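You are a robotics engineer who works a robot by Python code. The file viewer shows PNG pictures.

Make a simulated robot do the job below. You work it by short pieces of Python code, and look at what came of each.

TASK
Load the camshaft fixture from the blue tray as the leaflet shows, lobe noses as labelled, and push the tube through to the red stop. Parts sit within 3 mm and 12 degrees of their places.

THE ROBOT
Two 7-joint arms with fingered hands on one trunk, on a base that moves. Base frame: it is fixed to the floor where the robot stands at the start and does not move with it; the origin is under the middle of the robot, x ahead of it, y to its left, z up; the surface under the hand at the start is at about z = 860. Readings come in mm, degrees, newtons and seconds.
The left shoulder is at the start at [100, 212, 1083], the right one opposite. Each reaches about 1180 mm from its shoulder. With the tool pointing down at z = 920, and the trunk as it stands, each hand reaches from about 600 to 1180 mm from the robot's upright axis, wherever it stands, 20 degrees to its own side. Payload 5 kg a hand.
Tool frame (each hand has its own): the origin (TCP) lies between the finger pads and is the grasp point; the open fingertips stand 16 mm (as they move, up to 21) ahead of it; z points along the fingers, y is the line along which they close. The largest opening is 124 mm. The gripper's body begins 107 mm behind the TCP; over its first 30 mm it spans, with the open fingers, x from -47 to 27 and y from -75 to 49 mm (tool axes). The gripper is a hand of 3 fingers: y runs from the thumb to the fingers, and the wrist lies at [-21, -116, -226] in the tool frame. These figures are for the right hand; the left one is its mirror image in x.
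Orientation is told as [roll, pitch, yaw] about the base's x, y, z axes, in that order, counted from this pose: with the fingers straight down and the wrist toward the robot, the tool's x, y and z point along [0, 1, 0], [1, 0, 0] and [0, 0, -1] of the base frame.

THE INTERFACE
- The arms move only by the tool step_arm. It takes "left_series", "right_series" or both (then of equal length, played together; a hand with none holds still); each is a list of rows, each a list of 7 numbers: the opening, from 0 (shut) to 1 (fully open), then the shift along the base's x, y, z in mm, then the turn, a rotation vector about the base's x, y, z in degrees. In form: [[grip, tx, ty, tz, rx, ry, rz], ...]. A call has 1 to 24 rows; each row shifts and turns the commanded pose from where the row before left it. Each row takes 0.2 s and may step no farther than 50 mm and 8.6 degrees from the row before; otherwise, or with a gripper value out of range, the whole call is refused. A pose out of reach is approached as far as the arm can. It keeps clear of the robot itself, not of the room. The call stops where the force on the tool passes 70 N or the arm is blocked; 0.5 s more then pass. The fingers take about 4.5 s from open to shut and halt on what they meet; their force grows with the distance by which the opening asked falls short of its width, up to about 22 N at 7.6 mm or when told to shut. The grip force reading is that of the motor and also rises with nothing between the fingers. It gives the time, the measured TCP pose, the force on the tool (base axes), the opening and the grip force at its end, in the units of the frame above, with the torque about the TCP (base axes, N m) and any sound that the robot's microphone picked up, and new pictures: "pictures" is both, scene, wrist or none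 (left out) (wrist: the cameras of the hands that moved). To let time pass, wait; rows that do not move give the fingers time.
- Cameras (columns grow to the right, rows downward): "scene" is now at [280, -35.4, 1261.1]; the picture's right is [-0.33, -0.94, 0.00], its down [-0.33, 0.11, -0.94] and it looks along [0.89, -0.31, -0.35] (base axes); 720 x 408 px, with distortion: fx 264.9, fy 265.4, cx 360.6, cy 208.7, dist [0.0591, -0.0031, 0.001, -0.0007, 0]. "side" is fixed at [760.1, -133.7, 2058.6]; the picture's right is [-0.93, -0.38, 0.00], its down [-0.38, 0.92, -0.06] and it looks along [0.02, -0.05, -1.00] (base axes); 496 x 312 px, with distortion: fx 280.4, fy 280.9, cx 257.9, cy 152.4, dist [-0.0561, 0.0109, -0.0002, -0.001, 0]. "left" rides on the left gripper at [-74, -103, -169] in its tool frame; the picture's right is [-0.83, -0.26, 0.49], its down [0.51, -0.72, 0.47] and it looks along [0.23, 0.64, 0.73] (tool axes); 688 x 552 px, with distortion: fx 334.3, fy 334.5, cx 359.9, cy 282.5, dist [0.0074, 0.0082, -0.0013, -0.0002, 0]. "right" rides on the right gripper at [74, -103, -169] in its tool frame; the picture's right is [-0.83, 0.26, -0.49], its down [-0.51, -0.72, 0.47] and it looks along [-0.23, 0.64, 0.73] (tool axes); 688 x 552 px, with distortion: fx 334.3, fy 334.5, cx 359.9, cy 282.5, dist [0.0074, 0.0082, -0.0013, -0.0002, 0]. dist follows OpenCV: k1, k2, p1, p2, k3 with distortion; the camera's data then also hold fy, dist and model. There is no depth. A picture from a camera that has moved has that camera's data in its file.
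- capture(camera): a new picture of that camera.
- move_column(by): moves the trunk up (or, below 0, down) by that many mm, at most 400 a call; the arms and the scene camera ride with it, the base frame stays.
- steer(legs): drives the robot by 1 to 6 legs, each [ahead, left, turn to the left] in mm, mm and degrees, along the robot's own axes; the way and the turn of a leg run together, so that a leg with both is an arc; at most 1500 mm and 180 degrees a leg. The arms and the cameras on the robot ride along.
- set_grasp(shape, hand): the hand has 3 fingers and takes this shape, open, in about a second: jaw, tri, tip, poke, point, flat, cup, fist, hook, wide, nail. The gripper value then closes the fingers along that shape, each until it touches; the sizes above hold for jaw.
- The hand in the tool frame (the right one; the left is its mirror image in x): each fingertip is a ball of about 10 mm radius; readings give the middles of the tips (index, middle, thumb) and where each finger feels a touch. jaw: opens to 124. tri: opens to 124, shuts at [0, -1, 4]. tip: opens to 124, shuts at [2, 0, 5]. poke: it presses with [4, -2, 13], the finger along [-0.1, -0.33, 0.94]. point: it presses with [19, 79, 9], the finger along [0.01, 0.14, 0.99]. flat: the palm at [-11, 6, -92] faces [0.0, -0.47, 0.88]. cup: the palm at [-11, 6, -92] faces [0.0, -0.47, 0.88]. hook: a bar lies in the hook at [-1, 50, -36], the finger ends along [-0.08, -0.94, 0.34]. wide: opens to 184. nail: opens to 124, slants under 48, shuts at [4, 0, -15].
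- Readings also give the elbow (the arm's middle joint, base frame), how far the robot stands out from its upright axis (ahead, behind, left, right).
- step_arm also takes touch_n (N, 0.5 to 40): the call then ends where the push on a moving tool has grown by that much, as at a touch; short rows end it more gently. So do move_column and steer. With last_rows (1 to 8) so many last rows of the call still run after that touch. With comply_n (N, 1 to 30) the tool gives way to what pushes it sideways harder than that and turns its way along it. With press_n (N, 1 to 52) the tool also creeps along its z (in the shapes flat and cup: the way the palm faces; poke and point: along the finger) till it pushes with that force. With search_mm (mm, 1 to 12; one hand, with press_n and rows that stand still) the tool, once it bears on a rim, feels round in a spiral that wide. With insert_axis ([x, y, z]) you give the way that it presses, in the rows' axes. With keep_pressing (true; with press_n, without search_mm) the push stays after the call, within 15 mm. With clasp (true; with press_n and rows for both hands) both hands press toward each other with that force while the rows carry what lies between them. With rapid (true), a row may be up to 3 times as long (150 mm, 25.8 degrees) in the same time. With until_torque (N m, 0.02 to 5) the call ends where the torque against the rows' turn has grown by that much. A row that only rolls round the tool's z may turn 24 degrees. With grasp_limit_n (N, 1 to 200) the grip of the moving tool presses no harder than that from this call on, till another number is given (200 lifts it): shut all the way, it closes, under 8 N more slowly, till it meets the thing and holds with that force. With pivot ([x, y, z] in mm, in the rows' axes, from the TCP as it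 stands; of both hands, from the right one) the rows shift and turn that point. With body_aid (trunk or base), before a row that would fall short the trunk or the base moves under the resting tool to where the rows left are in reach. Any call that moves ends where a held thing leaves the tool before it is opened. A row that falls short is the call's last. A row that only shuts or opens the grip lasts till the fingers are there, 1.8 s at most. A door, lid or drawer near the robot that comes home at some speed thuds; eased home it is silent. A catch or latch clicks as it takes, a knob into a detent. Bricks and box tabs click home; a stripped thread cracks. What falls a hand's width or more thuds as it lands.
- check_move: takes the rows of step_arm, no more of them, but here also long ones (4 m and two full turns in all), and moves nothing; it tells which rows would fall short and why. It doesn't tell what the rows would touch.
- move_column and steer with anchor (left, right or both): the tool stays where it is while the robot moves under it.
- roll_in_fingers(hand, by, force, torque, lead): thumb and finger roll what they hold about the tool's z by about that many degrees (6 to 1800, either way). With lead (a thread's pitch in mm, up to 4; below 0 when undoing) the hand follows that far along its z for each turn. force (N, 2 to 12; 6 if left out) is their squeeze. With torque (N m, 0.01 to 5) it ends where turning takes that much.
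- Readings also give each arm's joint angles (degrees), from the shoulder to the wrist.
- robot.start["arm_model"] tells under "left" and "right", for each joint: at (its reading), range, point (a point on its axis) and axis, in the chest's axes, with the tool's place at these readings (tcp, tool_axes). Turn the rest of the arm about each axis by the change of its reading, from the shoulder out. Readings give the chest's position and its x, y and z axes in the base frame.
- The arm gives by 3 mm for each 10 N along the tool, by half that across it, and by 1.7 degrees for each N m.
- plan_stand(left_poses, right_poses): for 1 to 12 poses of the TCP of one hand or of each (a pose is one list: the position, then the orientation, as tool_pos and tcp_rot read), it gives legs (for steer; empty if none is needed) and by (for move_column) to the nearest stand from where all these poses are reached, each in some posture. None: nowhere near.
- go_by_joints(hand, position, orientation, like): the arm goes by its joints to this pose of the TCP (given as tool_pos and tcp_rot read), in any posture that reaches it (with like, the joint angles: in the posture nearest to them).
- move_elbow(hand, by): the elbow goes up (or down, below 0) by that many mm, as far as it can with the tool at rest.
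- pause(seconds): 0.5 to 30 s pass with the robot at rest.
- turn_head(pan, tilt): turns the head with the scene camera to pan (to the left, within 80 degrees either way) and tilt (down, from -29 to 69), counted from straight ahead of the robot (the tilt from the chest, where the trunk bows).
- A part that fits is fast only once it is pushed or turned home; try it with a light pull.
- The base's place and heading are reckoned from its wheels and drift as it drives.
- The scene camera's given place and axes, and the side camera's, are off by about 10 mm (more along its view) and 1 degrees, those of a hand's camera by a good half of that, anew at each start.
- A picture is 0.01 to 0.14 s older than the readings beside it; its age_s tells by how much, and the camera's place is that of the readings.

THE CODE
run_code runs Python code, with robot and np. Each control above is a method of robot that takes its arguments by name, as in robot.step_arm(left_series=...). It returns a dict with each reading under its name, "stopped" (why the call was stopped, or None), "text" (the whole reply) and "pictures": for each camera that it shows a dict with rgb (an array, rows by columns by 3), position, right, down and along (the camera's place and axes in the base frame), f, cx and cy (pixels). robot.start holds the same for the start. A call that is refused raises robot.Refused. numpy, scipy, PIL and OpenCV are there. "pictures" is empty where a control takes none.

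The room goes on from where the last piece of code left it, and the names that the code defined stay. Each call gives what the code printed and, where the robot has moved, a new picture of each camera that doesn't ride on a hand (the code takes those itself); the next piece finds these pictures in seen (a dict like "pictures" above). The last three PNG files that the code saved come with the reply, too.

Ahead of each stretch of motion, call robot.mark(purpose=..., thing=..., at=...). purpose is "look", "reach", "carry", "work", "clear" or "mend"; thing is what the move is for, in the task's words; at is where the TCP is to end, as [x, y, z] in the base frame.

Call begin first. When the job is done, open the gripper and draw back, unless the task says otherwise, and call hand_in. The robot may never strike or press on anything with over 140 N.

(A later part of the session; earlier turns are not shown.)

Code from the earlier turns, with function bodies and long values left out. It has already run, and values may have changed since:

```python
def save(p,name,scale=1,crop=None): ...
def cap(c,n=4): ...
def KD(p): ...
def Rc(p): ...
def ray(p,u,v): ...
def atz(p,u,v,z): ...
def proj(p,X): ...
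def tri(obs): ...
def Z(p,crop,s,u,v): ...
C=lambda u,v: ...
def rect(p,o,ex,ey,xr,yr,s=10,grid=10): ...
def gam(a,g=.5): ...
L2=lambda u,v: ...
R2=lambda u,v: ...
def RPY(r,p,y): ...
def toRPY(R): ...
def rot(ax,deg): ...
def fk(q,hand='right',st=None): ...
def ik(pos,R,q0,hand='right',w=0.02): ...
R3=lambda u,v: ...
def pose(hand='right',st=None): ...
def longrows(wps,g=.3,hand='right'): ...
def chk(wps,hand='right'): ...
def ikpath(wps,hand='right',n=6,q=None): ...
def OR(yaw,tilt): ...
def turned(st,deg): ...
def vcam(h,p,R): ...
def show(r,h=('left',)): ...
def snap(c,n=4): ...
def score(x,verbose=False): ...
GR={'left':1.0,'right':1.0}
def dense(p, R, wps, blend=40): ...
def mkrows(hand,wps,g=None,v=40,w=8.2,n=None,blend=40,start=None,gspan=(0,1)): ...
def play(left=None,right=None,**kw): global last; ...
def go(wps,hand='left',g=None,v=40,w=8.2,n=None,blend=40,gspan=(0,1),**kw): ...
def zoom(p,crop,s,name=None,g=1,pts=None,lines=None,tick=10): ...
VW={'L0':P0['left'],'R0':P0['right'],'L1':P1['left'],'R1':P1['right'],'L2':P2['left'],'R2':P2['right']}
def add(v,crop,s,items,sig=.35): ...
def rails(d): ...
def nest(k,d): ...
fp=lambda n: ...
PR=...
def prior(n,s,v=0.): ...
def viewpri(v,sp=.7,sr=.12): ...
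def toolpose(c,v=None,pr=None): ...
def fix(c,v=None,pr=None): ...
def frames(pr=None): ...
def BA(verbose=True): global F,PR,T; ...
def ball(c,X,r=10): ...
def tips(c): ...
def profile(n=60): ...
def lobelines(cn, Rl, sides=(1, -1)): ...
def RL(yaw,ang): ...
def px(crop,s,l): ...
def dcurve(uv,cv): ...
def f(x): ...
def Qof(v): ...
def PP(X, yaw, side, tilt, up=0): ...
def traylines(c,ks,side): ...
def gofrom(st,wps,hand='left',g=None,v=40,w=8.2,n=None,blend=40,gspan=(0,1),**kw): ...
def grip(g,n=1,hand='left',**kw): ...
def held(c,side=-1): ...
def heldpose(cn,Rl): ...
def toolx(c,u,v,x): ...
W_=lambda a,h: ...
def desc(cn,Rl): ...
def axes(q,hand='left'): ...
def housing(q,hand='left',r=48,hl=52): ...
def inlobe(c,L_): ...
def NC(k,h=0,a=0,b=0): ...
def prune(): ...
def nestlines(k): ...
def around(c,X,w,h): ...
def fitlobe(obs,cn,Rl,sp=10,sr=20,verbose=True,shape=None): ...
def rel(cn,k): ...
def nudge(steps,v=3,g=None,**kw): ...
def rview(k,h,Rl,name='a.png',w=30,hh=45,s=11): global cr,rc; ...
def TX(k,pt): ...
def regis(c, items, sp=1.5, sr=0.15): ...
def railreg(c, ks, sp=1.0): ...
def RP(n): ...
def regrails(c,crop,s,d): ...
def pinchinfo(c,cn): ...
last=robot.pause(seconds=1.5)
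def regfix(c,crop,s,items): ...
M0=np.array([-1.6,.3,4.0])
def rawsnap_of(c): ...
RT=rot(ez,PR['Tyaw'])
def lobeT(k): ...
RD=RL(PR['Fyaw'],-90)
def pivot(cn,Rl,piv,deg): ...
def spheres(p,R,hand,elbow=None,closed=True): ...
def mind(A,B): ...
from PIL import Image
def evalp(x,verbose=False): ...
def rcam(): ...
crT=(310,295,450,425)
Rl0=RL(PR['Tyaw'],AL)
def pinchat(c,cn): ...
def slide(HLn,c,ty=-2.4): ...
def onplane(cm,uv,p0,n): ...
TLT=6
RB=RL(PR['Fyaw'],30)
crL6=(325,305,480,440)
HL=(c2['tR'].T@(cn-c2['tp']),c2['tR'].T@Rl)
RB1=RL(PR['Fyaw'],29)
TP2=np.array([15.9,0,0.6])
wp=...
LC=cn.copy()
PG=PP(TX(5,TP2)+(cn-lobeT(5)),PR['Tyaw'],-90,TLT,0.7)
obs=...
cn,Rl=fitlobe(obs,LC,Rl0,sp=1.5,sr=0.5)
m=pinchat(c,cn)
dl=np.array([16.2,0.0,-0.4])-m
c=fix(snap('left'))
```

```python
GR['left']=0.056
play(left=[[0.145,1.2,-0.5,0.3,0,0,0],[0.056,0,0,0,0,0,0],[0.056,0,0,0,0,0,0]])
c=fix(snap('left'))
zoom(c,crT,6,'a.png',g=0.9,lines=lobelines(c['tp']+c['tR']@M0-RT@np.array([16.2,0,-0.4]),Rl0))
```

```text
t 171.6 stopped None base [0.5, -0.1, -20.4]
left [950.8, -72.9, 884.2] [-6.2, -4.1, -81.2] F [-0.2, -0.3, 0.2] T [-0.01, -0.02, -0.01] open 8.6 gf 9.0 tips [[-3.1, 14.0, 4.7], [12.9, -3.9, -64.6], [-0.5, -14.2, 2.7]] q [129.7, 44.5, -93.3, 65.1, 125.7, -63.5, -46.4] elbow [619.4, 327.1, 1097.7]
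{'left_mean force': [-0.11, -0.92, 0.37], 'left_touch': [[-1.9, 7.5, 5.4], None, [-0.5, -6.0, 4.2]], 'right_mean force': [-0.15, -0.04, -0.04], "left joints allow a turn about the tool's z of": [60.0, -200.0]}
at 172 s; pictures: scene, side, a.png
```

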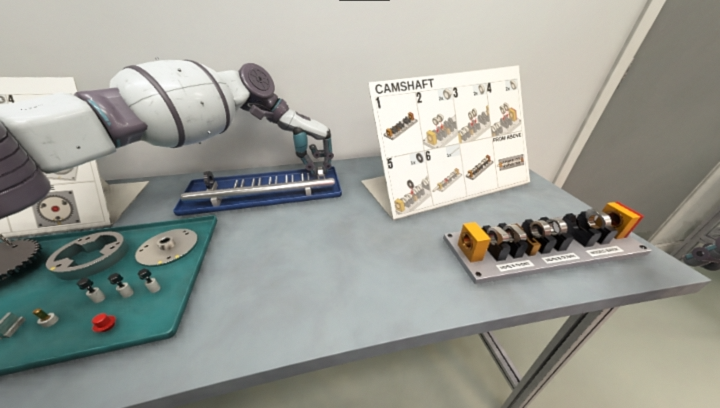

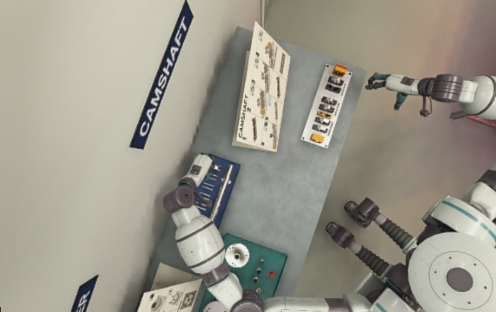

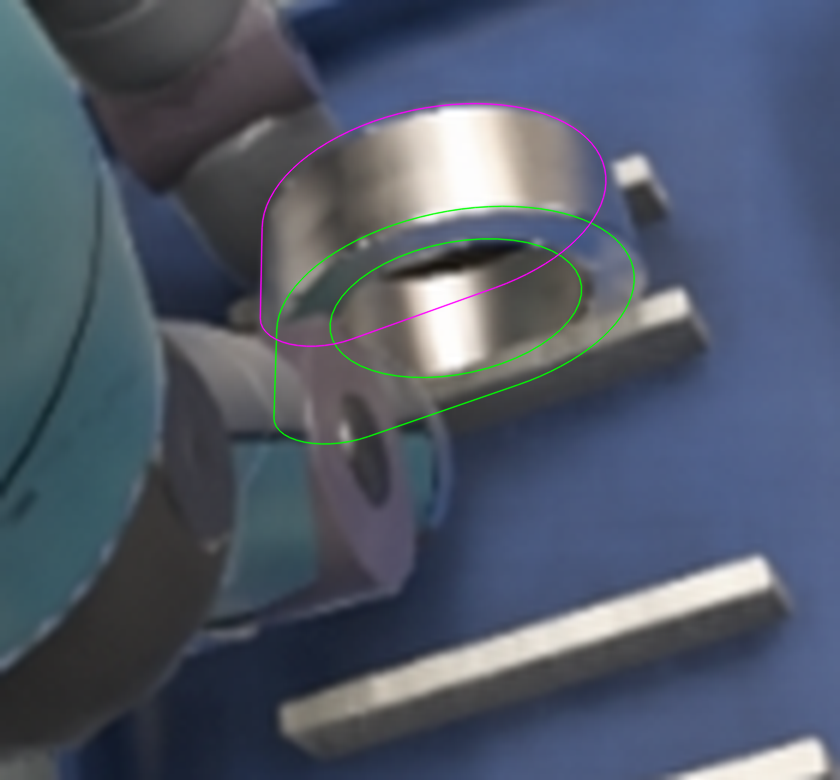

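```python
p,R=pose('left')
robot.mark(purpose="carry",thing="lobe into the near NOSES BACK nest",at=[float(v) for v in NC(5,20,8)])
rows=mkrows('left',[(p+[-1,0,8],R),(p+[-4,0,18],R),(p+[-8,2,30],R)],v=5,blend=5)
GR['left']=0.028
play(left=list(rows)+[[0.028,0,0,0,0,0,0]])
c=fix(snap('left'))
zoom(c,crT,6,'a.png',g=0.8,lines=held(c,1))
zoom(c,crT,6,'b.png',g=0.8)
```

```text
t 174.4 stopped None base [0.5, -0.1, -20.4]
left [943.1, -70.7, 914.1] [-6.2, -4.1, -81.2] F [0.1, -0.6, -0.1] T [0.0, 0.02, 0.0] open 7.8 gf 13.0 tips [[-3.7, 12.5, 4.3], [12.6, -3.2, -71.2], [-0.5, -14.2, 2.7]] q [132.5, 45.4, -94.1, 67.1, 126.1, -64.5, -44.3] elbow [617.6, 333.7, 1113.1]
{'left_touch': [[-2.0, 6.2, 4.7], None, [-1.1, -5.9, 4.4]], "left joints allow a turn about the tool's z of": [60.0, -200.0]}
at 174 s; pictures: scene, side, a.png, b.png
```

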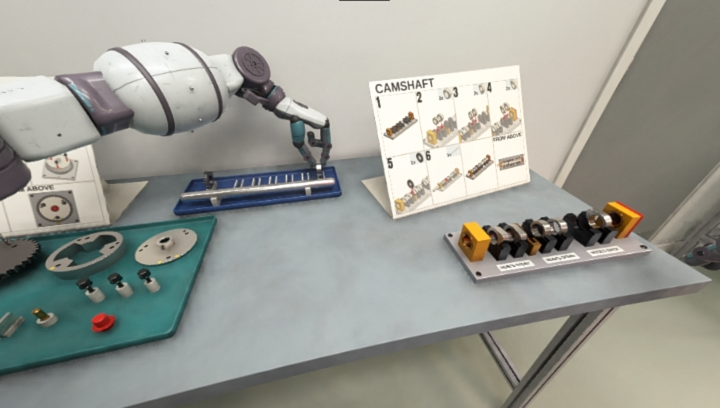

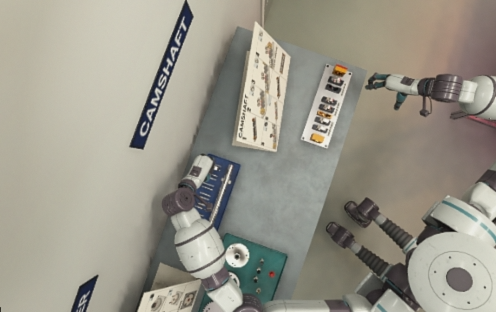

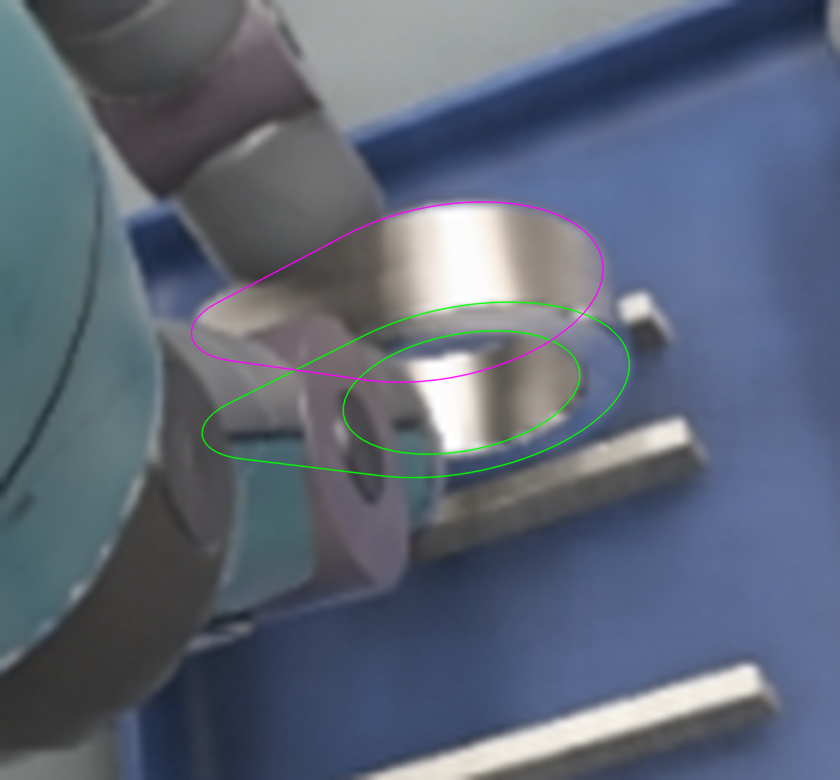

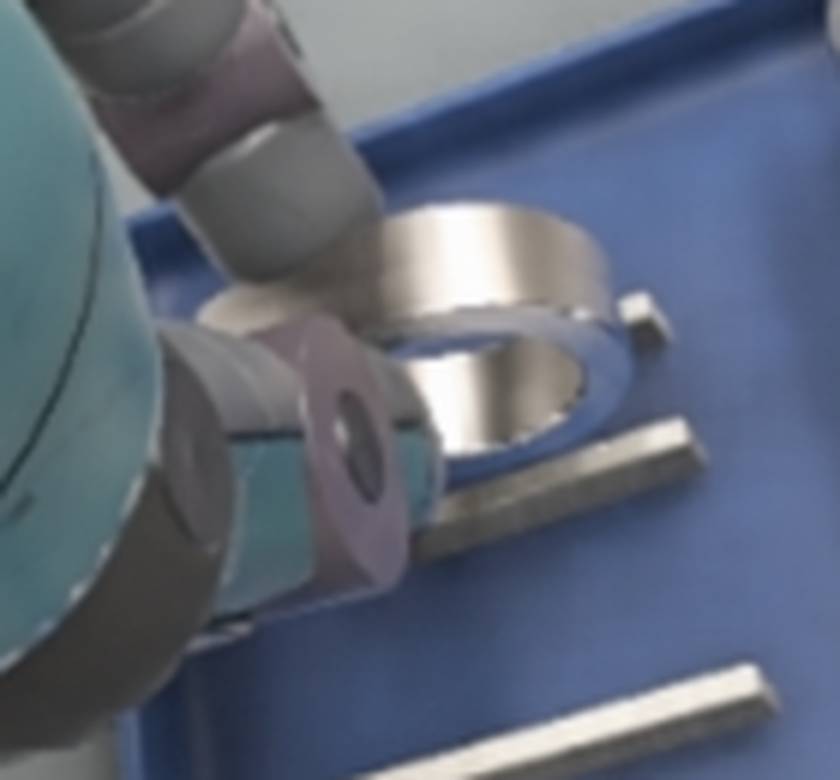

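```python
HL=(HL[0]+[-0.4,0,0.3],HL[1])
P2=heldpose(NC(5,62),RB1); P3=heldpose(NC(5,15,0,0.3),RB1)
p,R=pose('left')
wp=[(p+[-12,3,40],R),(np.array([785,-62,985.]),R),(np.array([622,-165,998.]),P2[1]),(np.array([596,-385,995.]),P2[1]),(P2[0]+[0,10,0],P2[1]),(P3[0]+[0,0,16],P3[1])]
robot.mark(purpose="carry",thing="lobe into the near NOSES BACK nest",at=[float(v) for v in heldpose(NC(5,0),RB)[0]])
rows=list(mkrows('left',wp,v=44,blend=35))+[[0.028,0,0,-9,0,0,0],[0.028,0,0,-7,0,0,0]]
print(len(rows))
if len(rows)>24:
    rows=list(mkrows('left',wp+[P3],v=44,blend=35))
play(left=rows)
c=fix(snap('left')); c=fix(snap('left')); rc=rcam()
crZ=(298,118,363,208)
zoom(rc,crZ,12,'a.png',g=0.8,lines=nestlines(5)+lobelines(NC(5,15),RB1))
zoom(rc,crZ,12,'c.png',g=1.0)
zoom(c,crL6,6,'b.png',g=0.6,lines=nestlines(5)+nestlines(6)+lobelines(NC(5,15),RB1))
```

```text
23
t 179.5 stopped None base [0.6, -0.1, -20.4]
left [603.7, -566.6, 941.1] [2.8, -4.9, -81.5] F [0.3, 0.0, -0.9] T [0.03, 0.03, 0.02] open 7.3 gf 11.2 tips [[-3.7, 12.5, 4.3], [12.6, -3.2, -71.2], [-0.9, -14.9, 2.9]] q [142.0, 5.2, -100.4, 83.4, 89.1, -44.0, 22.1] elbow [606.9, 10.2, 1199.3]
{'left_touch': [[-2.4, 5.8, 5.0], None, [-2.2, -6.4, 3.5]], "left joints allow a turn about the tool's z of": [100.0, -130.0]}
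at 180 s; pictures: scene, side, a.png, c.png, b.png
```

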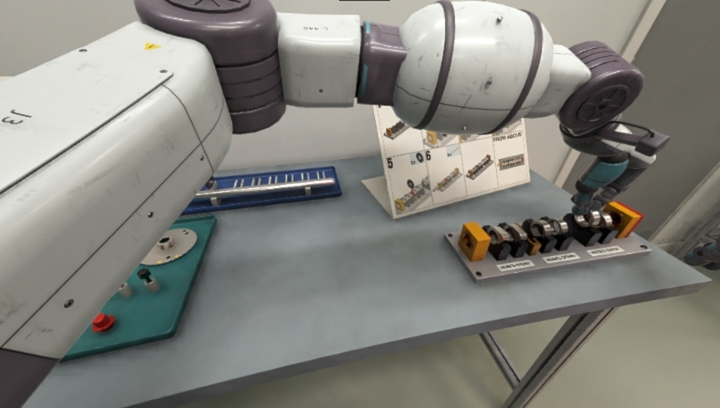

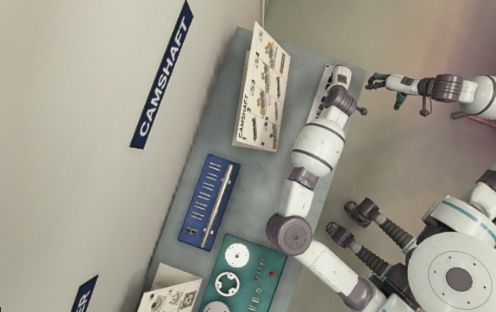

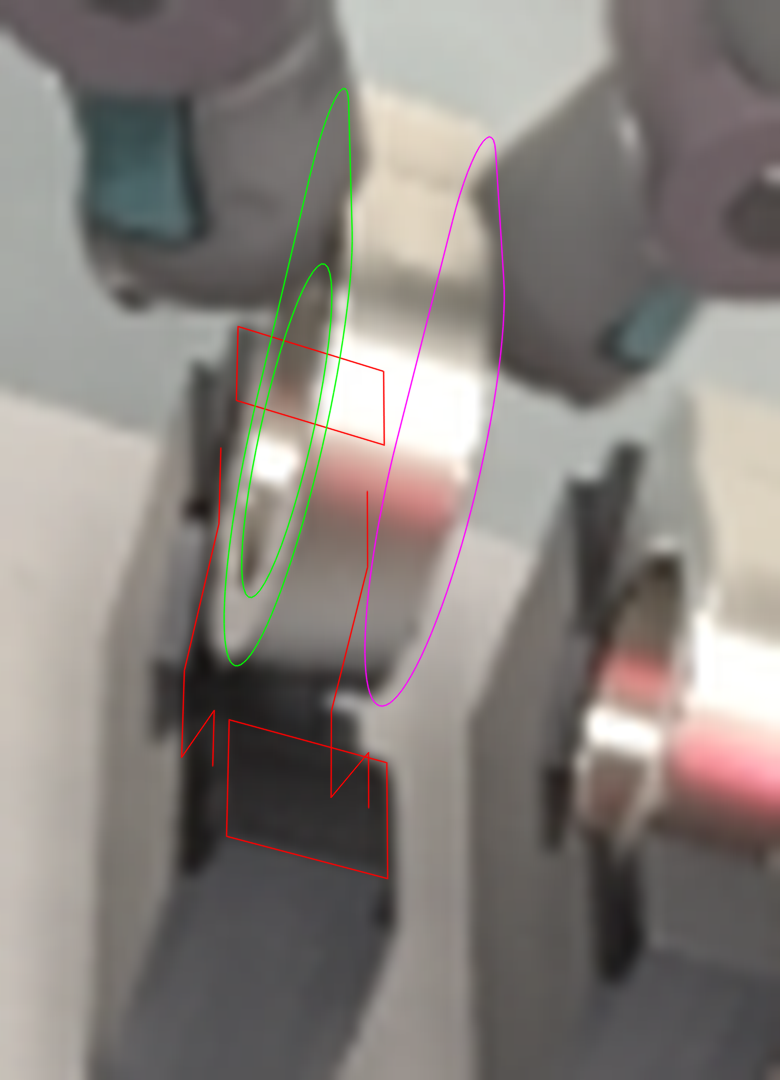

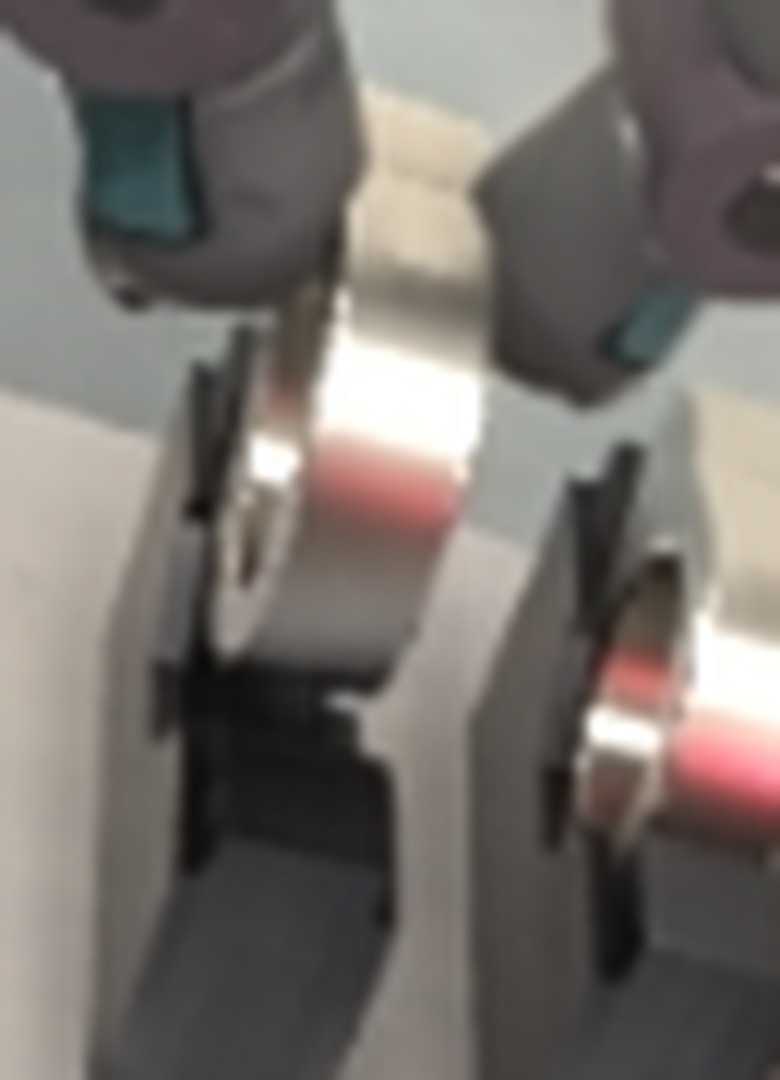

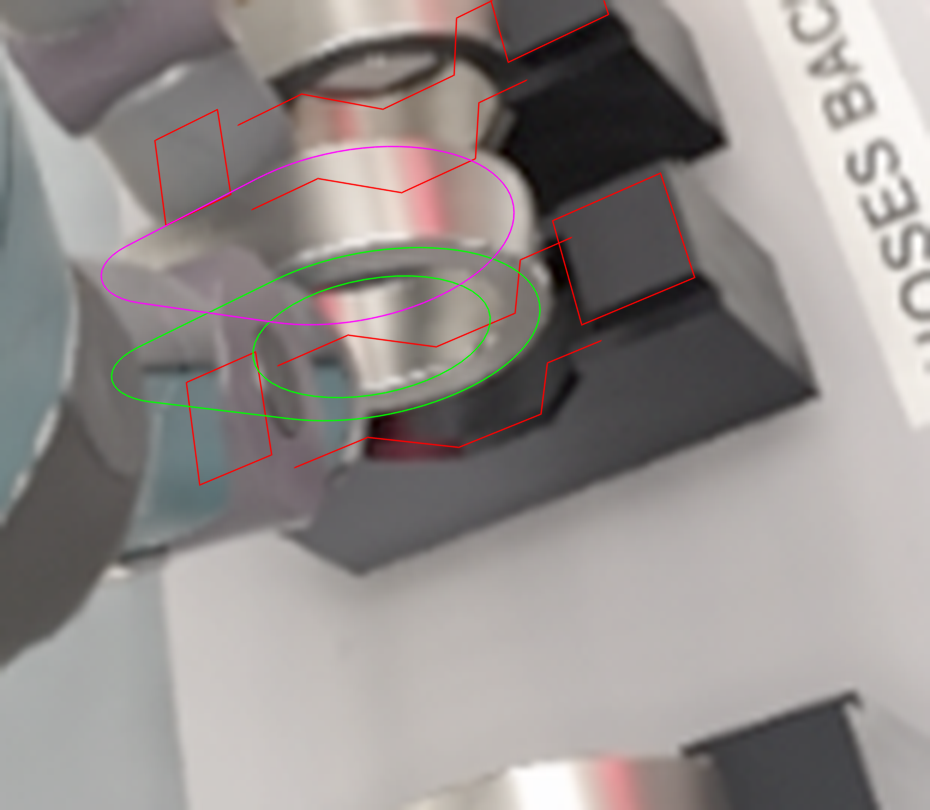

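```python
its=nest(5,{'-A,W,0':(820,395),'A,W,0':(360,576),'-A,w,H':(702,270),'-A,-w,H':(668,163),'-ad,w,H':(590,315)})+nest(6,{'-A,W,0':(727,143)})
c2=regfix(c,crL6,6,its)
obs=[(c2,'o',-1,px(crL6,6,[(128,243),(220,203),(302,157),(378,140),(448,146),(502,168)])),
(c2,'o',1,px(crL6,6,[(298,263),(368,245),(438,242),(508,256),(548,300),(530,350),(470,392),(400,412)])),
(c2,'b',1,px(crL6,6,[(328,285),(398,268),(458,272),(500,305),(483,350),(428,381),(378,392)])),
(rc,'o',1,px(crZ,12,[(245,420),(228,490),(215,570),(213,630),(228,658),(258,625),(345,270)])),
(rc,'o',-1,px(crZ,12,[(492,300),(485,400),(465,490),(430,590),(402,660),(492,138)]))]
cn,Rl=fitlobe(obs,NC(5,15),RB1,sp=3,sr=3); desc(cn,Rl); print(rel(cn,5)); 
print(c2['tR'].T@(cn-c2['tp']),HL[0])
```

```text
regis [ 0.78  1.04  0.85  0.05  0.03 -0.08] 0.24273841813820718
d [-0.4   0.8   0.37  0.78  0.01 -1.  ] sd [0.18 0.16 0.31 0.31 1.39 0.55] res px 0.22289986485577803
centre [ 593.08 -566.4   920.54] yaw 1.9 lean 1.2 nose 29.0 lowest 902.8
[-0.37  0.82 15.37]
[-11.63  -2.51  20.39] [-10.89  -2.08  20.39]
at 180 s; pictures: none, as the robot has not moved
```

```python
HL=(c2['tR'].T@(cn-c2['tp']),c2['tR'].T@Rl)
gofrom((c2['tp'],c2['tR']),[heldpose(NC(5,12.5),RB1),heldpose(NC(5,0.8),RB1)],v=2,w=2,blend=1,touch_n=3)
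c=fix(snap('left')); rc=rcam()
zoom(rc,crZ,12,'a.png',g=0.8,lines=nestlines(5)+lobelines(NC(5,0),RB))
zoom(c,crL6,6,'b.png',g=0.6,lines=nestlines(5)+nestlines(6)+lobelines(NC(5,0),RB))
```

```text
t 182.6 stopped None base [0.5, -0.2, -20.4]
left [603.6, -564.9, 928.4] [2.5, -6.0, -80.9] F [1.4, -0.6, -2.1] T [-0.05, 0.01, -0.01] open 6.4 gf 9.6 tips [[-2.7, 13.6, 6.2], [12.6, -3.2, -71.2], [-0.9, -14.9, 2.9]] q [141.4, 5.7, -101.5, 84.5, 86.8, -41.8, 24.4] elbow [610.4, 10.1, 1192.6]
{'left_touch': [[-2.5, 5.7, 5.0], None, [-2.5, -5.8, 3.8]], "left joints allow a turn about the tool's z of": [100.0, -140.0]}
at 183 s; pictures: scene, side, a.png, b.png
```

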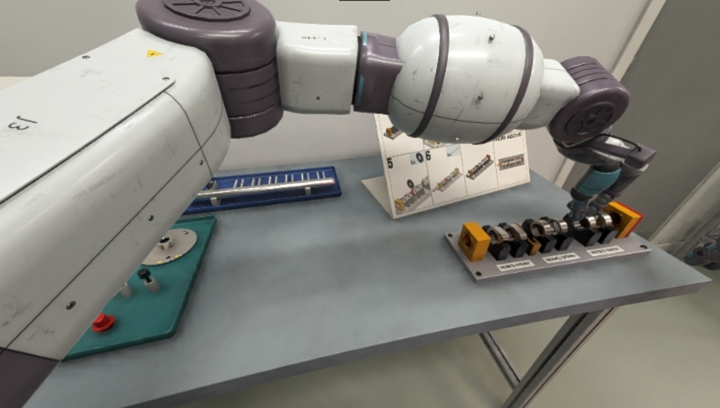

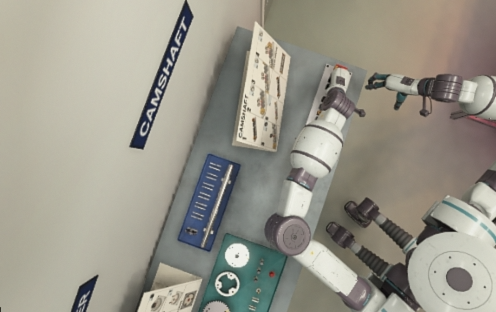

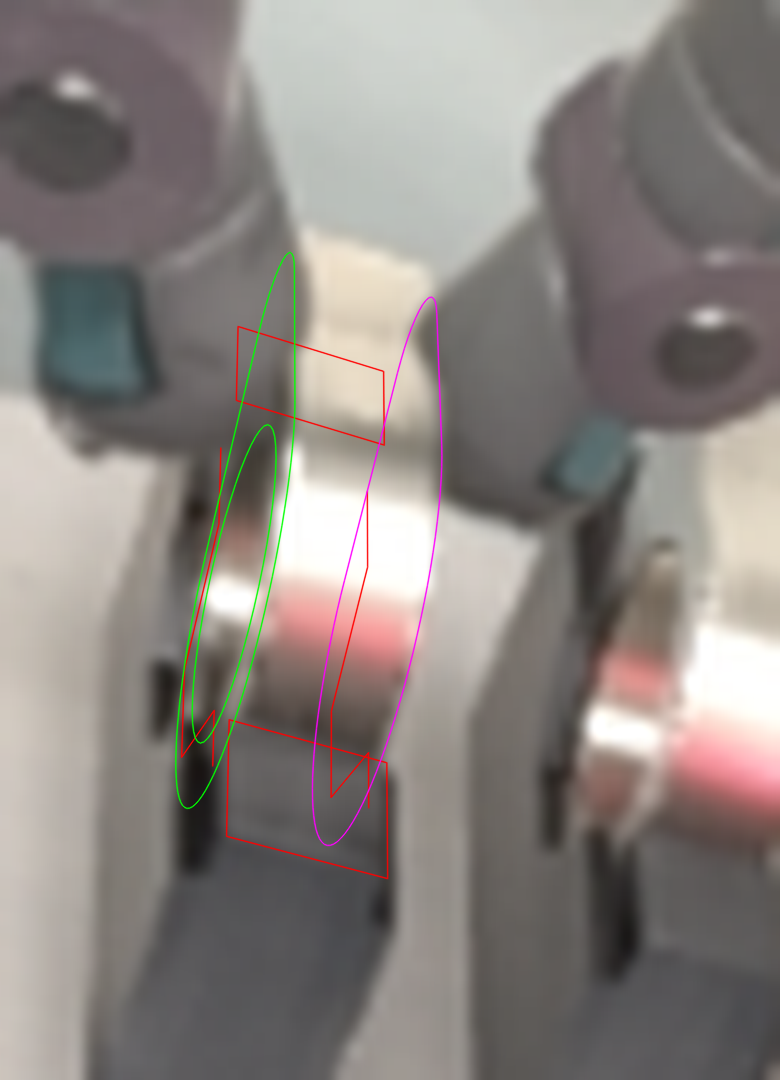

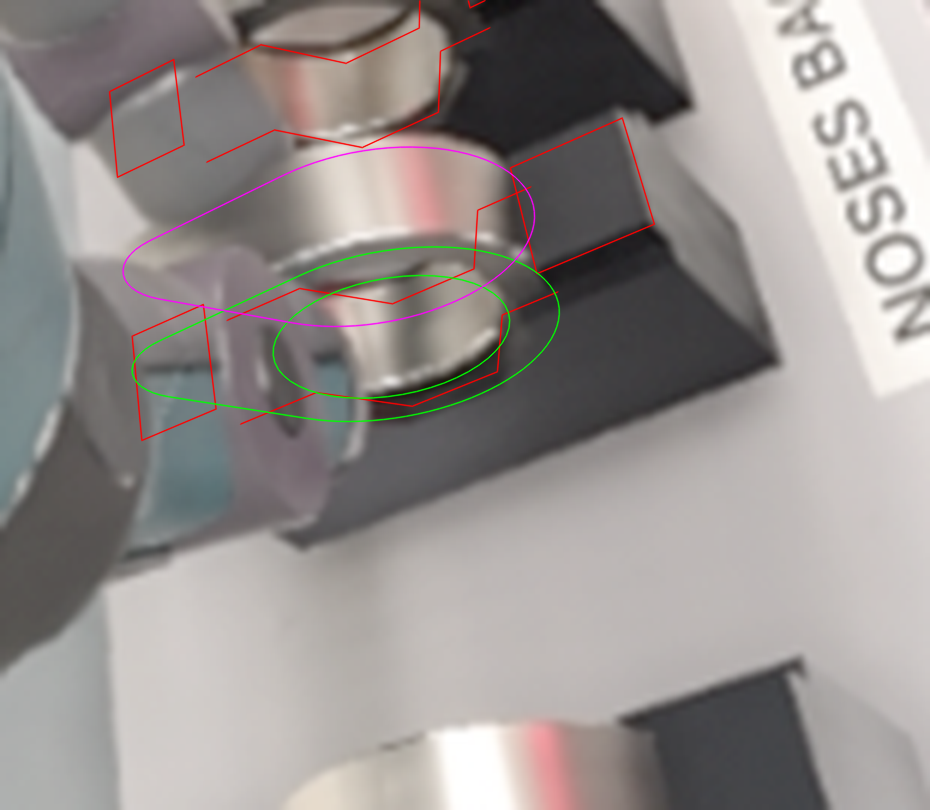

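```python
p,R=pose('left')
robot.mark(purpose="clear",thing="lobe in the near NOSES BACK nest",at=[float(v) for v in p+[0,0,16]])
grip(0.116,1)
go([(p+[0,0,16],R)],v=6)
rc=rcam(); c=fix(snap('left'))
zoom(rc,(298,128,398,218),9,'a.png',g=0.8,lines=lobelines(NC(6,0),RB)+lobelines(NC(5,0),RB))
GC=T(0,63,24)
print(GC)
for k,v in VW.items():
    try:
        cc=fix(v,k); print(k,cc['position'].round(),proj(cc,GC).round(),round(float((GC-cc['position'])@cc['along'])))
    except Exception as ex: print(k,ex)
```

```text
t 184.1 stopped None base [0.5, -0.1, -20.4]
left [603.6, -564.7, 928.8] [2.5, -6.0, -80.9] F [-0.3, 0.0, 0.9] T [-0.04, 0.03, 0.02] open 15.5 gf 0.0 tips [[-3.4, 16.9, 5.0], [11.3, -4.9, -61.8], [-0.1, -18.8, 4.4]] q [141.4, 5.7, -101.5, 84.5, 86.8, -41.9, 24.4] elbow [608.3, 13.7, 1191.1]
{'left_mean force': [0.15, -0.32, -0.2], 'right_mean force': [0.01, -0.01, 0.1], "left joints allow a turn about the tool's z of": [100.0, -140.0]}
t 185.6 stopped None base [0.5, -0.1, -20.4]
left [603.2, -565.7, 944.4] [2.5, -6.0, -80.9] F [0.6, 0.0, -0.2] T [-0.01, 0.0, -0.04] open 15.6 gf 0.1 tips [[-3.4, 16.9, 5.0], [12.0, -4.5, -57.2], [-0.1, -18.8, 4.4]] q [142.5, 5.8, -101.0, 84.3, 88.4, -42.5, 23.7] elbow [606.7, 14.7, 1198.4]
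{"left joints allow a turn about the tool's z of": [100.0, -140.0]}
[925.61 207.02 895.46]
L0 [ 672.  160. 1284.] [[421. 298.]] 458
R0 [ 547. -174. 1316.] [[40. 82.]] 458
L1 [ 686.  -75. 1284.] [[262. 481.]] 448
R1 [ 456. -348. 1316.] [[-725. -220.]] 307
L2 [ 993.   47. 1129.] [[387. 304.]] 289
R2 [ 383. -436. 1125.] [[-120519.  -75952.]] 99
L3 [1009.   44. 1080.] [[359. 287.]] 259
L4 [1007.   44. 1058.] [[345. 271.]] 244
L15 [ 530. -320. 1123.] [[ 19627. -48883.]] -97
L16 [1009.   -3. 1077.] [[338. 249.]] 288
L17 [741. 156. 984.] [[434. 746.]] 125
at 186 s; pictures: scene, side, a.png
```

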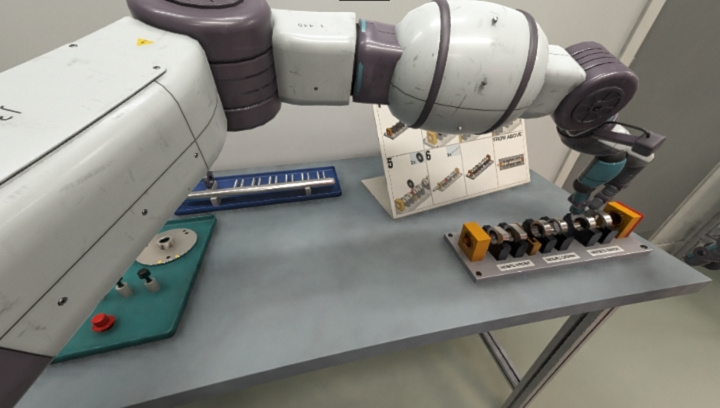

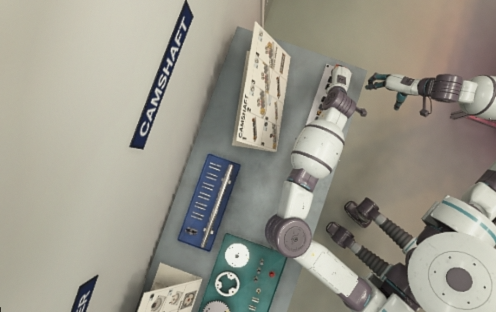

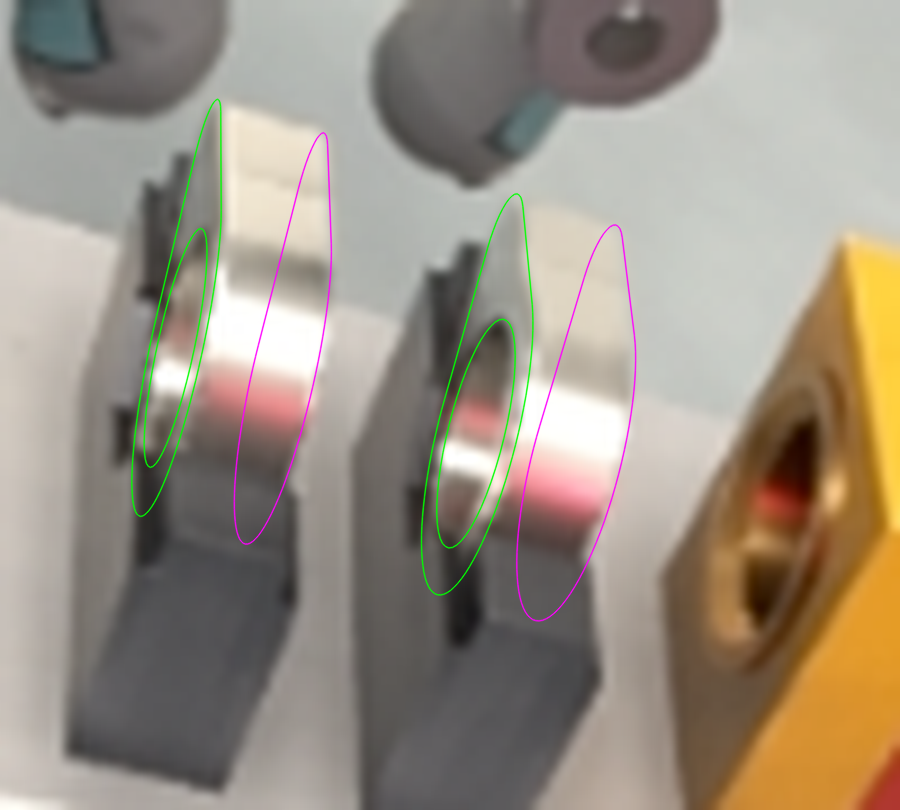

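```python
v0=fix(VW['L0'],'L0'); v16=fix(VW['L16'],'L16'); v4=fix(VW['L4'],'L4'); v1=fix(VW['L1'],'L1')
zoom(v0,(385,265,455,345),11,'a.png',g=0.6)
zoom(v16,(295,205,385,295),10,'b.png',g=0.6)
zoom(v1,(227,445,297,525),11,'c.png',g=0.6)
```

```text
at 186 s; pictures: a.png, b.png, c.png
```

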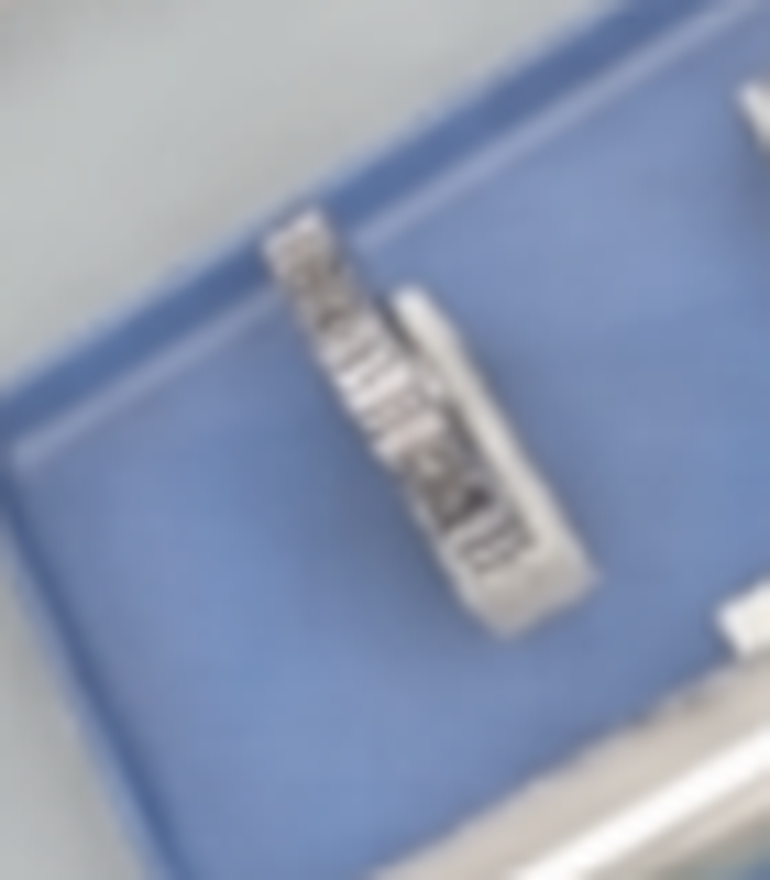

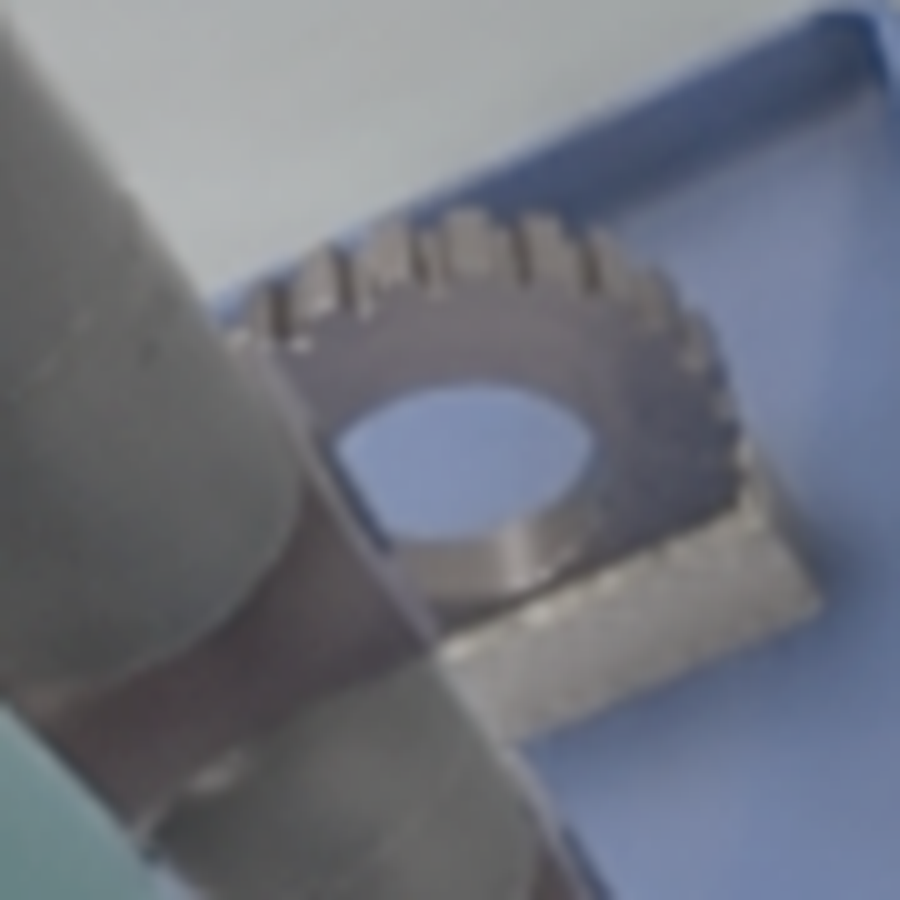

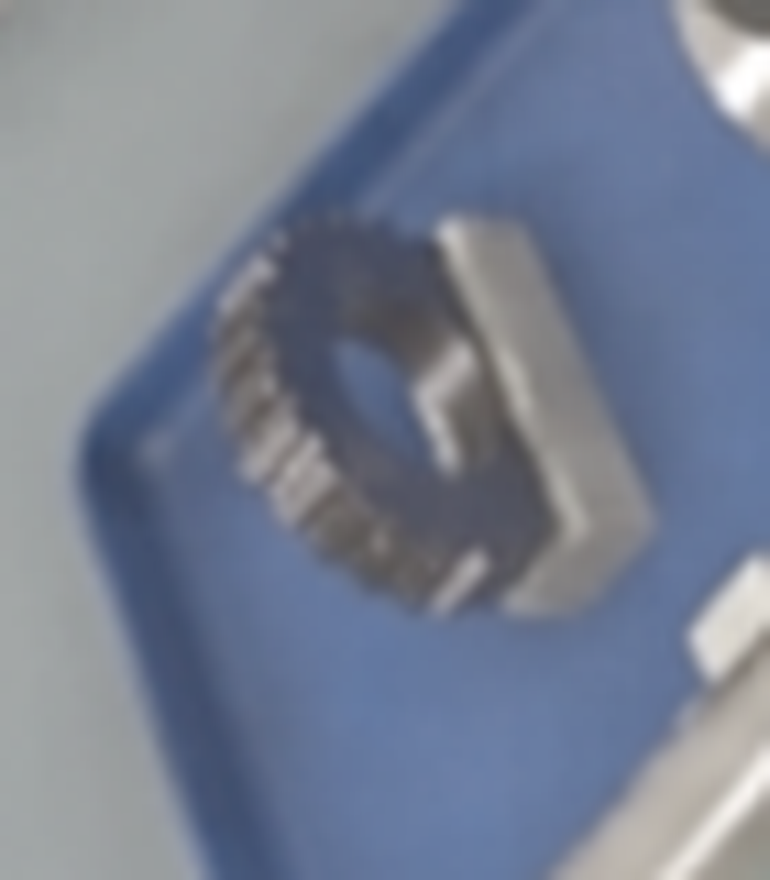

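```python
from scipy.optimize import least_squares
th=np.linspace(0,2*np.pi,241)
def circ(cn,Rg_,r,y): return cn+(np.c_[r*np.cos(th),np.full_like(th,y),r*np.sin(th)])@Rg_.T
def cdist(cm,C,U):
    Pp=proj(cm,C); A_=Pp[:-1]; B_=Pp[1:]; D_=B_-A_; out=[]
    for u in np.array(U,float):
        t=np.clip(((u-A_)*D_).sum(1)/((D_*D_).sum(1)+1e-12),0,1); E=u-(A_+t[:,None]*D_); dd=np.hypot(*E.T); i=dd.argmin()
        out.append(dd[i]*np.sign(D_[i,0]*E[i,1]-D_[i,1]*E[i,0]+1e-12))
    return out
c16=(295,205,385,295); c1_=(227,445,297,525); c0_=(385,265,455,345)
gobs=[(v16,'o',-1,px(c16,10,[(300,345),(370,305),(440,285),(520,280),(590,290),(650,320),(695,365),(725,410),(742,460)])),
(v16,'o',1,px(c16,10,[(262,290),(325,247),(395,220),(465,208),(535,213),(600,232),(655,268),(700,318)])),
(v16,'b',-1,px(c16,10,[(340,437),(400,395),(470,382),(540,397),(590,435),(597,510),(560,570),(510,595),(440,600)])),
(v16,'b',1,px(c16,10,[(590,445),(560,495),(490,533),(430,540),(385,530)])),
(v1,'o',-1,px(c1_,11,[(290,230),(340,210),(400,230),(555,540),(520,590)])),
(v1,'b',-1,px(c1_,11,[(335,345),(365,415),(440,470)])),
(v1,'o',1,px(c1_,11,[(215,340),(235,450),(290,520),(370,590),(430,612)])),
(v0,'o',1,px(c0_,11,[(262,240),(300,330),(360,425),(430,520),(480,578)])),
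(v0,'o',-1,px(c0_,11,[(315,205),(380,300),(470,430),(530,545)]))]
def gres(x):
    o=[]
    for cm,kd,sd_,U in gobs: o+=cdist(cm,circ(x[:3],RT,x[3] if kd=='o' else x[4],sd_*x[5]/2),U)
    return o
r_=least_squares(gres,[*GC,24,12.3,8],loss='soft_l1',f_scale=0.5)
print(r_.x,np.std(r_.fun), RT.T@(r_.x[:3]-T(0,0,0)))
GC=r_.x[:3].copy(); GRo,GRb,Gt=r_.x[3:]
col=lobelines(NC(1),RD); print([(np.array(l[0]).shape,l[1]) for l in col] if isinstance(col[0],tuple) else type(col[0]))
```

```text
[925.87 209.1  890.63  24.25  12.85   8.2 ] 0.61898967687313 [ 0.35 65.07 19.17]
[((76, 3), (0, 255, 0)), ((50, 3), (0, 255, 0)), ((76, 3), (255, 0, 255))]
at 186 s; pictures: none, as the robot has not moved
```

```python
sd=seen['side']
zoom(sd,(120,230,300,312),6,'a.png')
Image.fromarray(v0['rgb']).save('b.png')
st=robot.start['pictures']['scene']; Image.fromarray(st['rgb']).save('c.png')
for tl in (-20,-30,-40):
    PG=PP(GC+[0,0,19],PR['Tyaw'],-90,tl,0)
    print(tl,'wrist',PG[0]+PG[1]@[21,-116,-226],'cam',PG[0]+PG[1]@[-74,-103,-169])
    ikpath([(np.array([620,-160,1000.]),PG[1]),(np.array([800,100,1000.]),PG[1]),PG],'left')
```

```text
-20 wrist [ 854.21  341.94 1119.76] cam [ 786.99  312.14 1035.87]
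[ 620. -160. 1000.] [ 20.  -6. -84.] q [ 158.   54. -107.  131.   78.  -48.   18.] err 0.0 elbow [ 548.  414. 1229.]
[ 800.  100. 1000.] [ 20.  -6. -84.] q [ 156.   79. -107.  111.  108.  -53.  -39.] err 0.0 elbow [ 438.  557. 1129.]
[926. 210. 914.] [ 20.  -6. -84.] q [ 145.   76. -108.   88.  123.  -51.  -68.] err 0.0 elbow [ 460.  543. 1113.]
-30 wrist [ 818.75  340.39 1105.14] cam [ 767.13  311.27 1010.64]
[ 620. -160. 1000.] [ 30.  -7. -85.] q [ 160.   53. -109.  136.   64.  -50.   25.] err 0.0 elbow [ 546.  410. 1239.]
[ 800.  100. 1000.] [ 30.  -7. -85.] q [ 161.   82. -112.  117.   98.  -46.  -37.] err 0.0 elbow [ 418.  570. 1123.]
[925. 210. 914.] [ 30.  -7. -85.] q [ 151.   80. -114.   95.  118.  -41.  -70.] err 0.0 elbow [ 435.  561. 1111.]
-40 wrist [ 786.37  338.98 1084.58] cam [751.94 310.6  982.35]
[ 620. -160. 1000.] [ 40.  -7. -86.] q [ 160.   52. -110.  140.   50.  -54.   31.] err 0.0 elbow [ 550.  401. 1243.]
[ 800.  100. 1000.] [ 40.  -7. -86.] q [ 165.   84. -118.  122.   86.  -40.  -34.] err 0.0 elbow [ 401.  582. 1113.]
[924. 210. 914.] [ 40.  -7. -86.] q [ 155.   83. -121.  101.  112.  -32.  -72.] err 0.0 elbow [ 413.  575. 1103.]
at 186 s; pictures: a.png, b.png, c.png
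```

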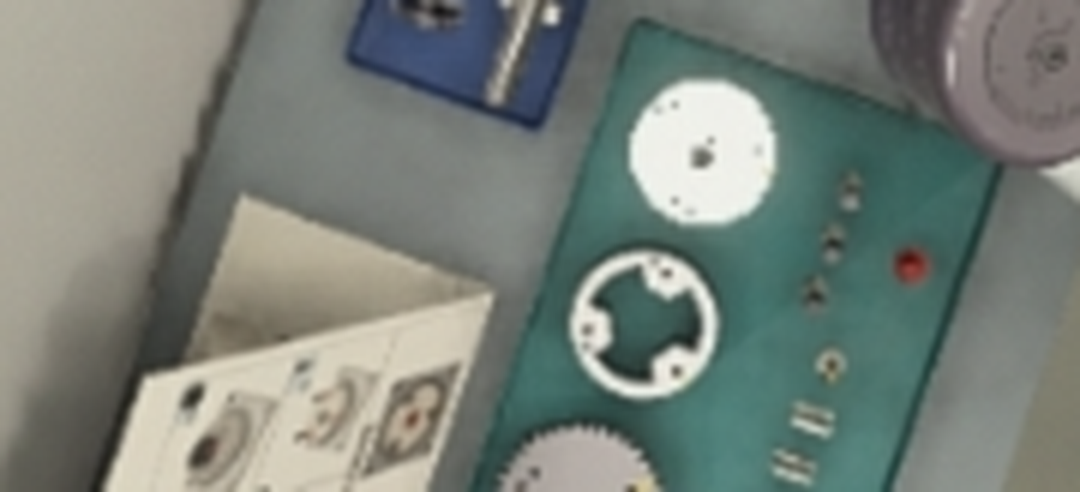

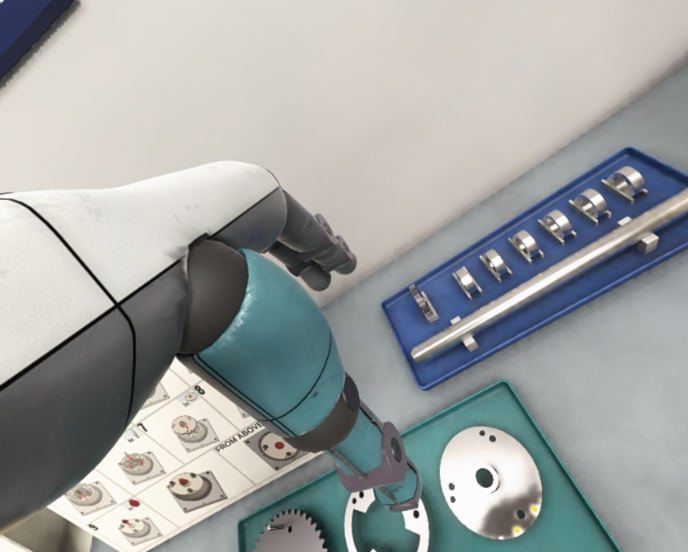

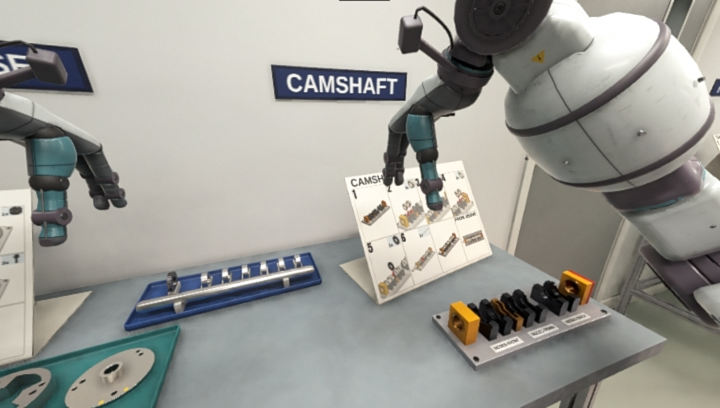

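```python
ez=np.array([0,0,1.])
L2b=onplane(sd,(202.5,279.2),ez*860,ez); L2t=onplane(sd,(143.8,293),ez*1122,ez)
print(L2b,L2t,'gear by side cam',onplane(sd,(120+428/6,230+2/6),ez*890,ez))
sheet=np.array([(*(L2b*(1-t)+t*L2t+np.array([-0.04,1,0])*s_),0) for t in np.linspace(0,1,25) for s_ in np.linspace(0,400,21)])
for tl,e in ((-20,[460,543,1113]),(-30,[435,561,1111]),(-40,[413,575,1103])):
    PG=PP(GC+[0,0,19],PR['Tyaw'],-90,tl,0)
    print(tl,mind(spheres(*PG,'left',e),sheet))
SR=spheres(*pose('right'),'right',last['right_elbow'],False)
GN=F(0,PR['bg'],PR['Ha'])
for tl in (0,-10,-20,-30):
    PG=PP(GN+[0,0,19+50],PR['Fyaw'],-90,tl,0)
    print(tl,mind(spheres(*PG,'left',PG[0]+[40,560,210]),SR)[0])
p,R=pose('left')
PG=PP(GC+[0,0,18],PR['Tyaw'],-90,-30,0); PH=PP(GC+[0,0,18],PR['Tyaw'],-90,-30,24)
wp=[(p+[-3,25,50],R),(np.array([590,-380,1000.]),R),(np.array([630,-160,1003.]),PP(GC,2.5,-90,-12)[1]),(PH[0]+[-50,-40,50],PH[1]),PH]
print(robot.check_move(left_series=longrows(wp+[PG],0.12,'left'))['text'][:300])
print([(j['range']) for j in robot.start['arm_model']['left']['joints']] if 'joints' in robot.start['arm_model']['left'] else robot.start['arm_model']['left'].keys())
```

```text
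[801.31 385.2  860.  ] [ 955.43  390.23 1122.  ] gear by side cam [919.44 204.81 890.  ]
-20 (np.float64(42.4), array([ 854.,  342., 1120.,   56.]), array([ 930.,  389., 1078.,    0.]))
-30 (np.float64(63.6), array([ 819.,  340., 1105.,   56.]), array([ 910.,  389., 1046.,    0.]))
-40 (np.float64(80.1), array([ 786.,  339., 1085.,   56.]), array([ 898.,  388., 1024.,    0.]))
0 163.8
-10 152.8
-20 142.1
-30 132.0
every row is in reach
left fingertips at the last pose, as now bent (base frame): [[927.0, 192.0, 908.0], [907.0, 218.0, 967.0], [926.0, 227.0, 907.0]]
dict_keys(['at', 'range', 'point', 'axis', 'slides', 'tcp', 'tool_axes'])
at 186 s; pictures: scene, side
```

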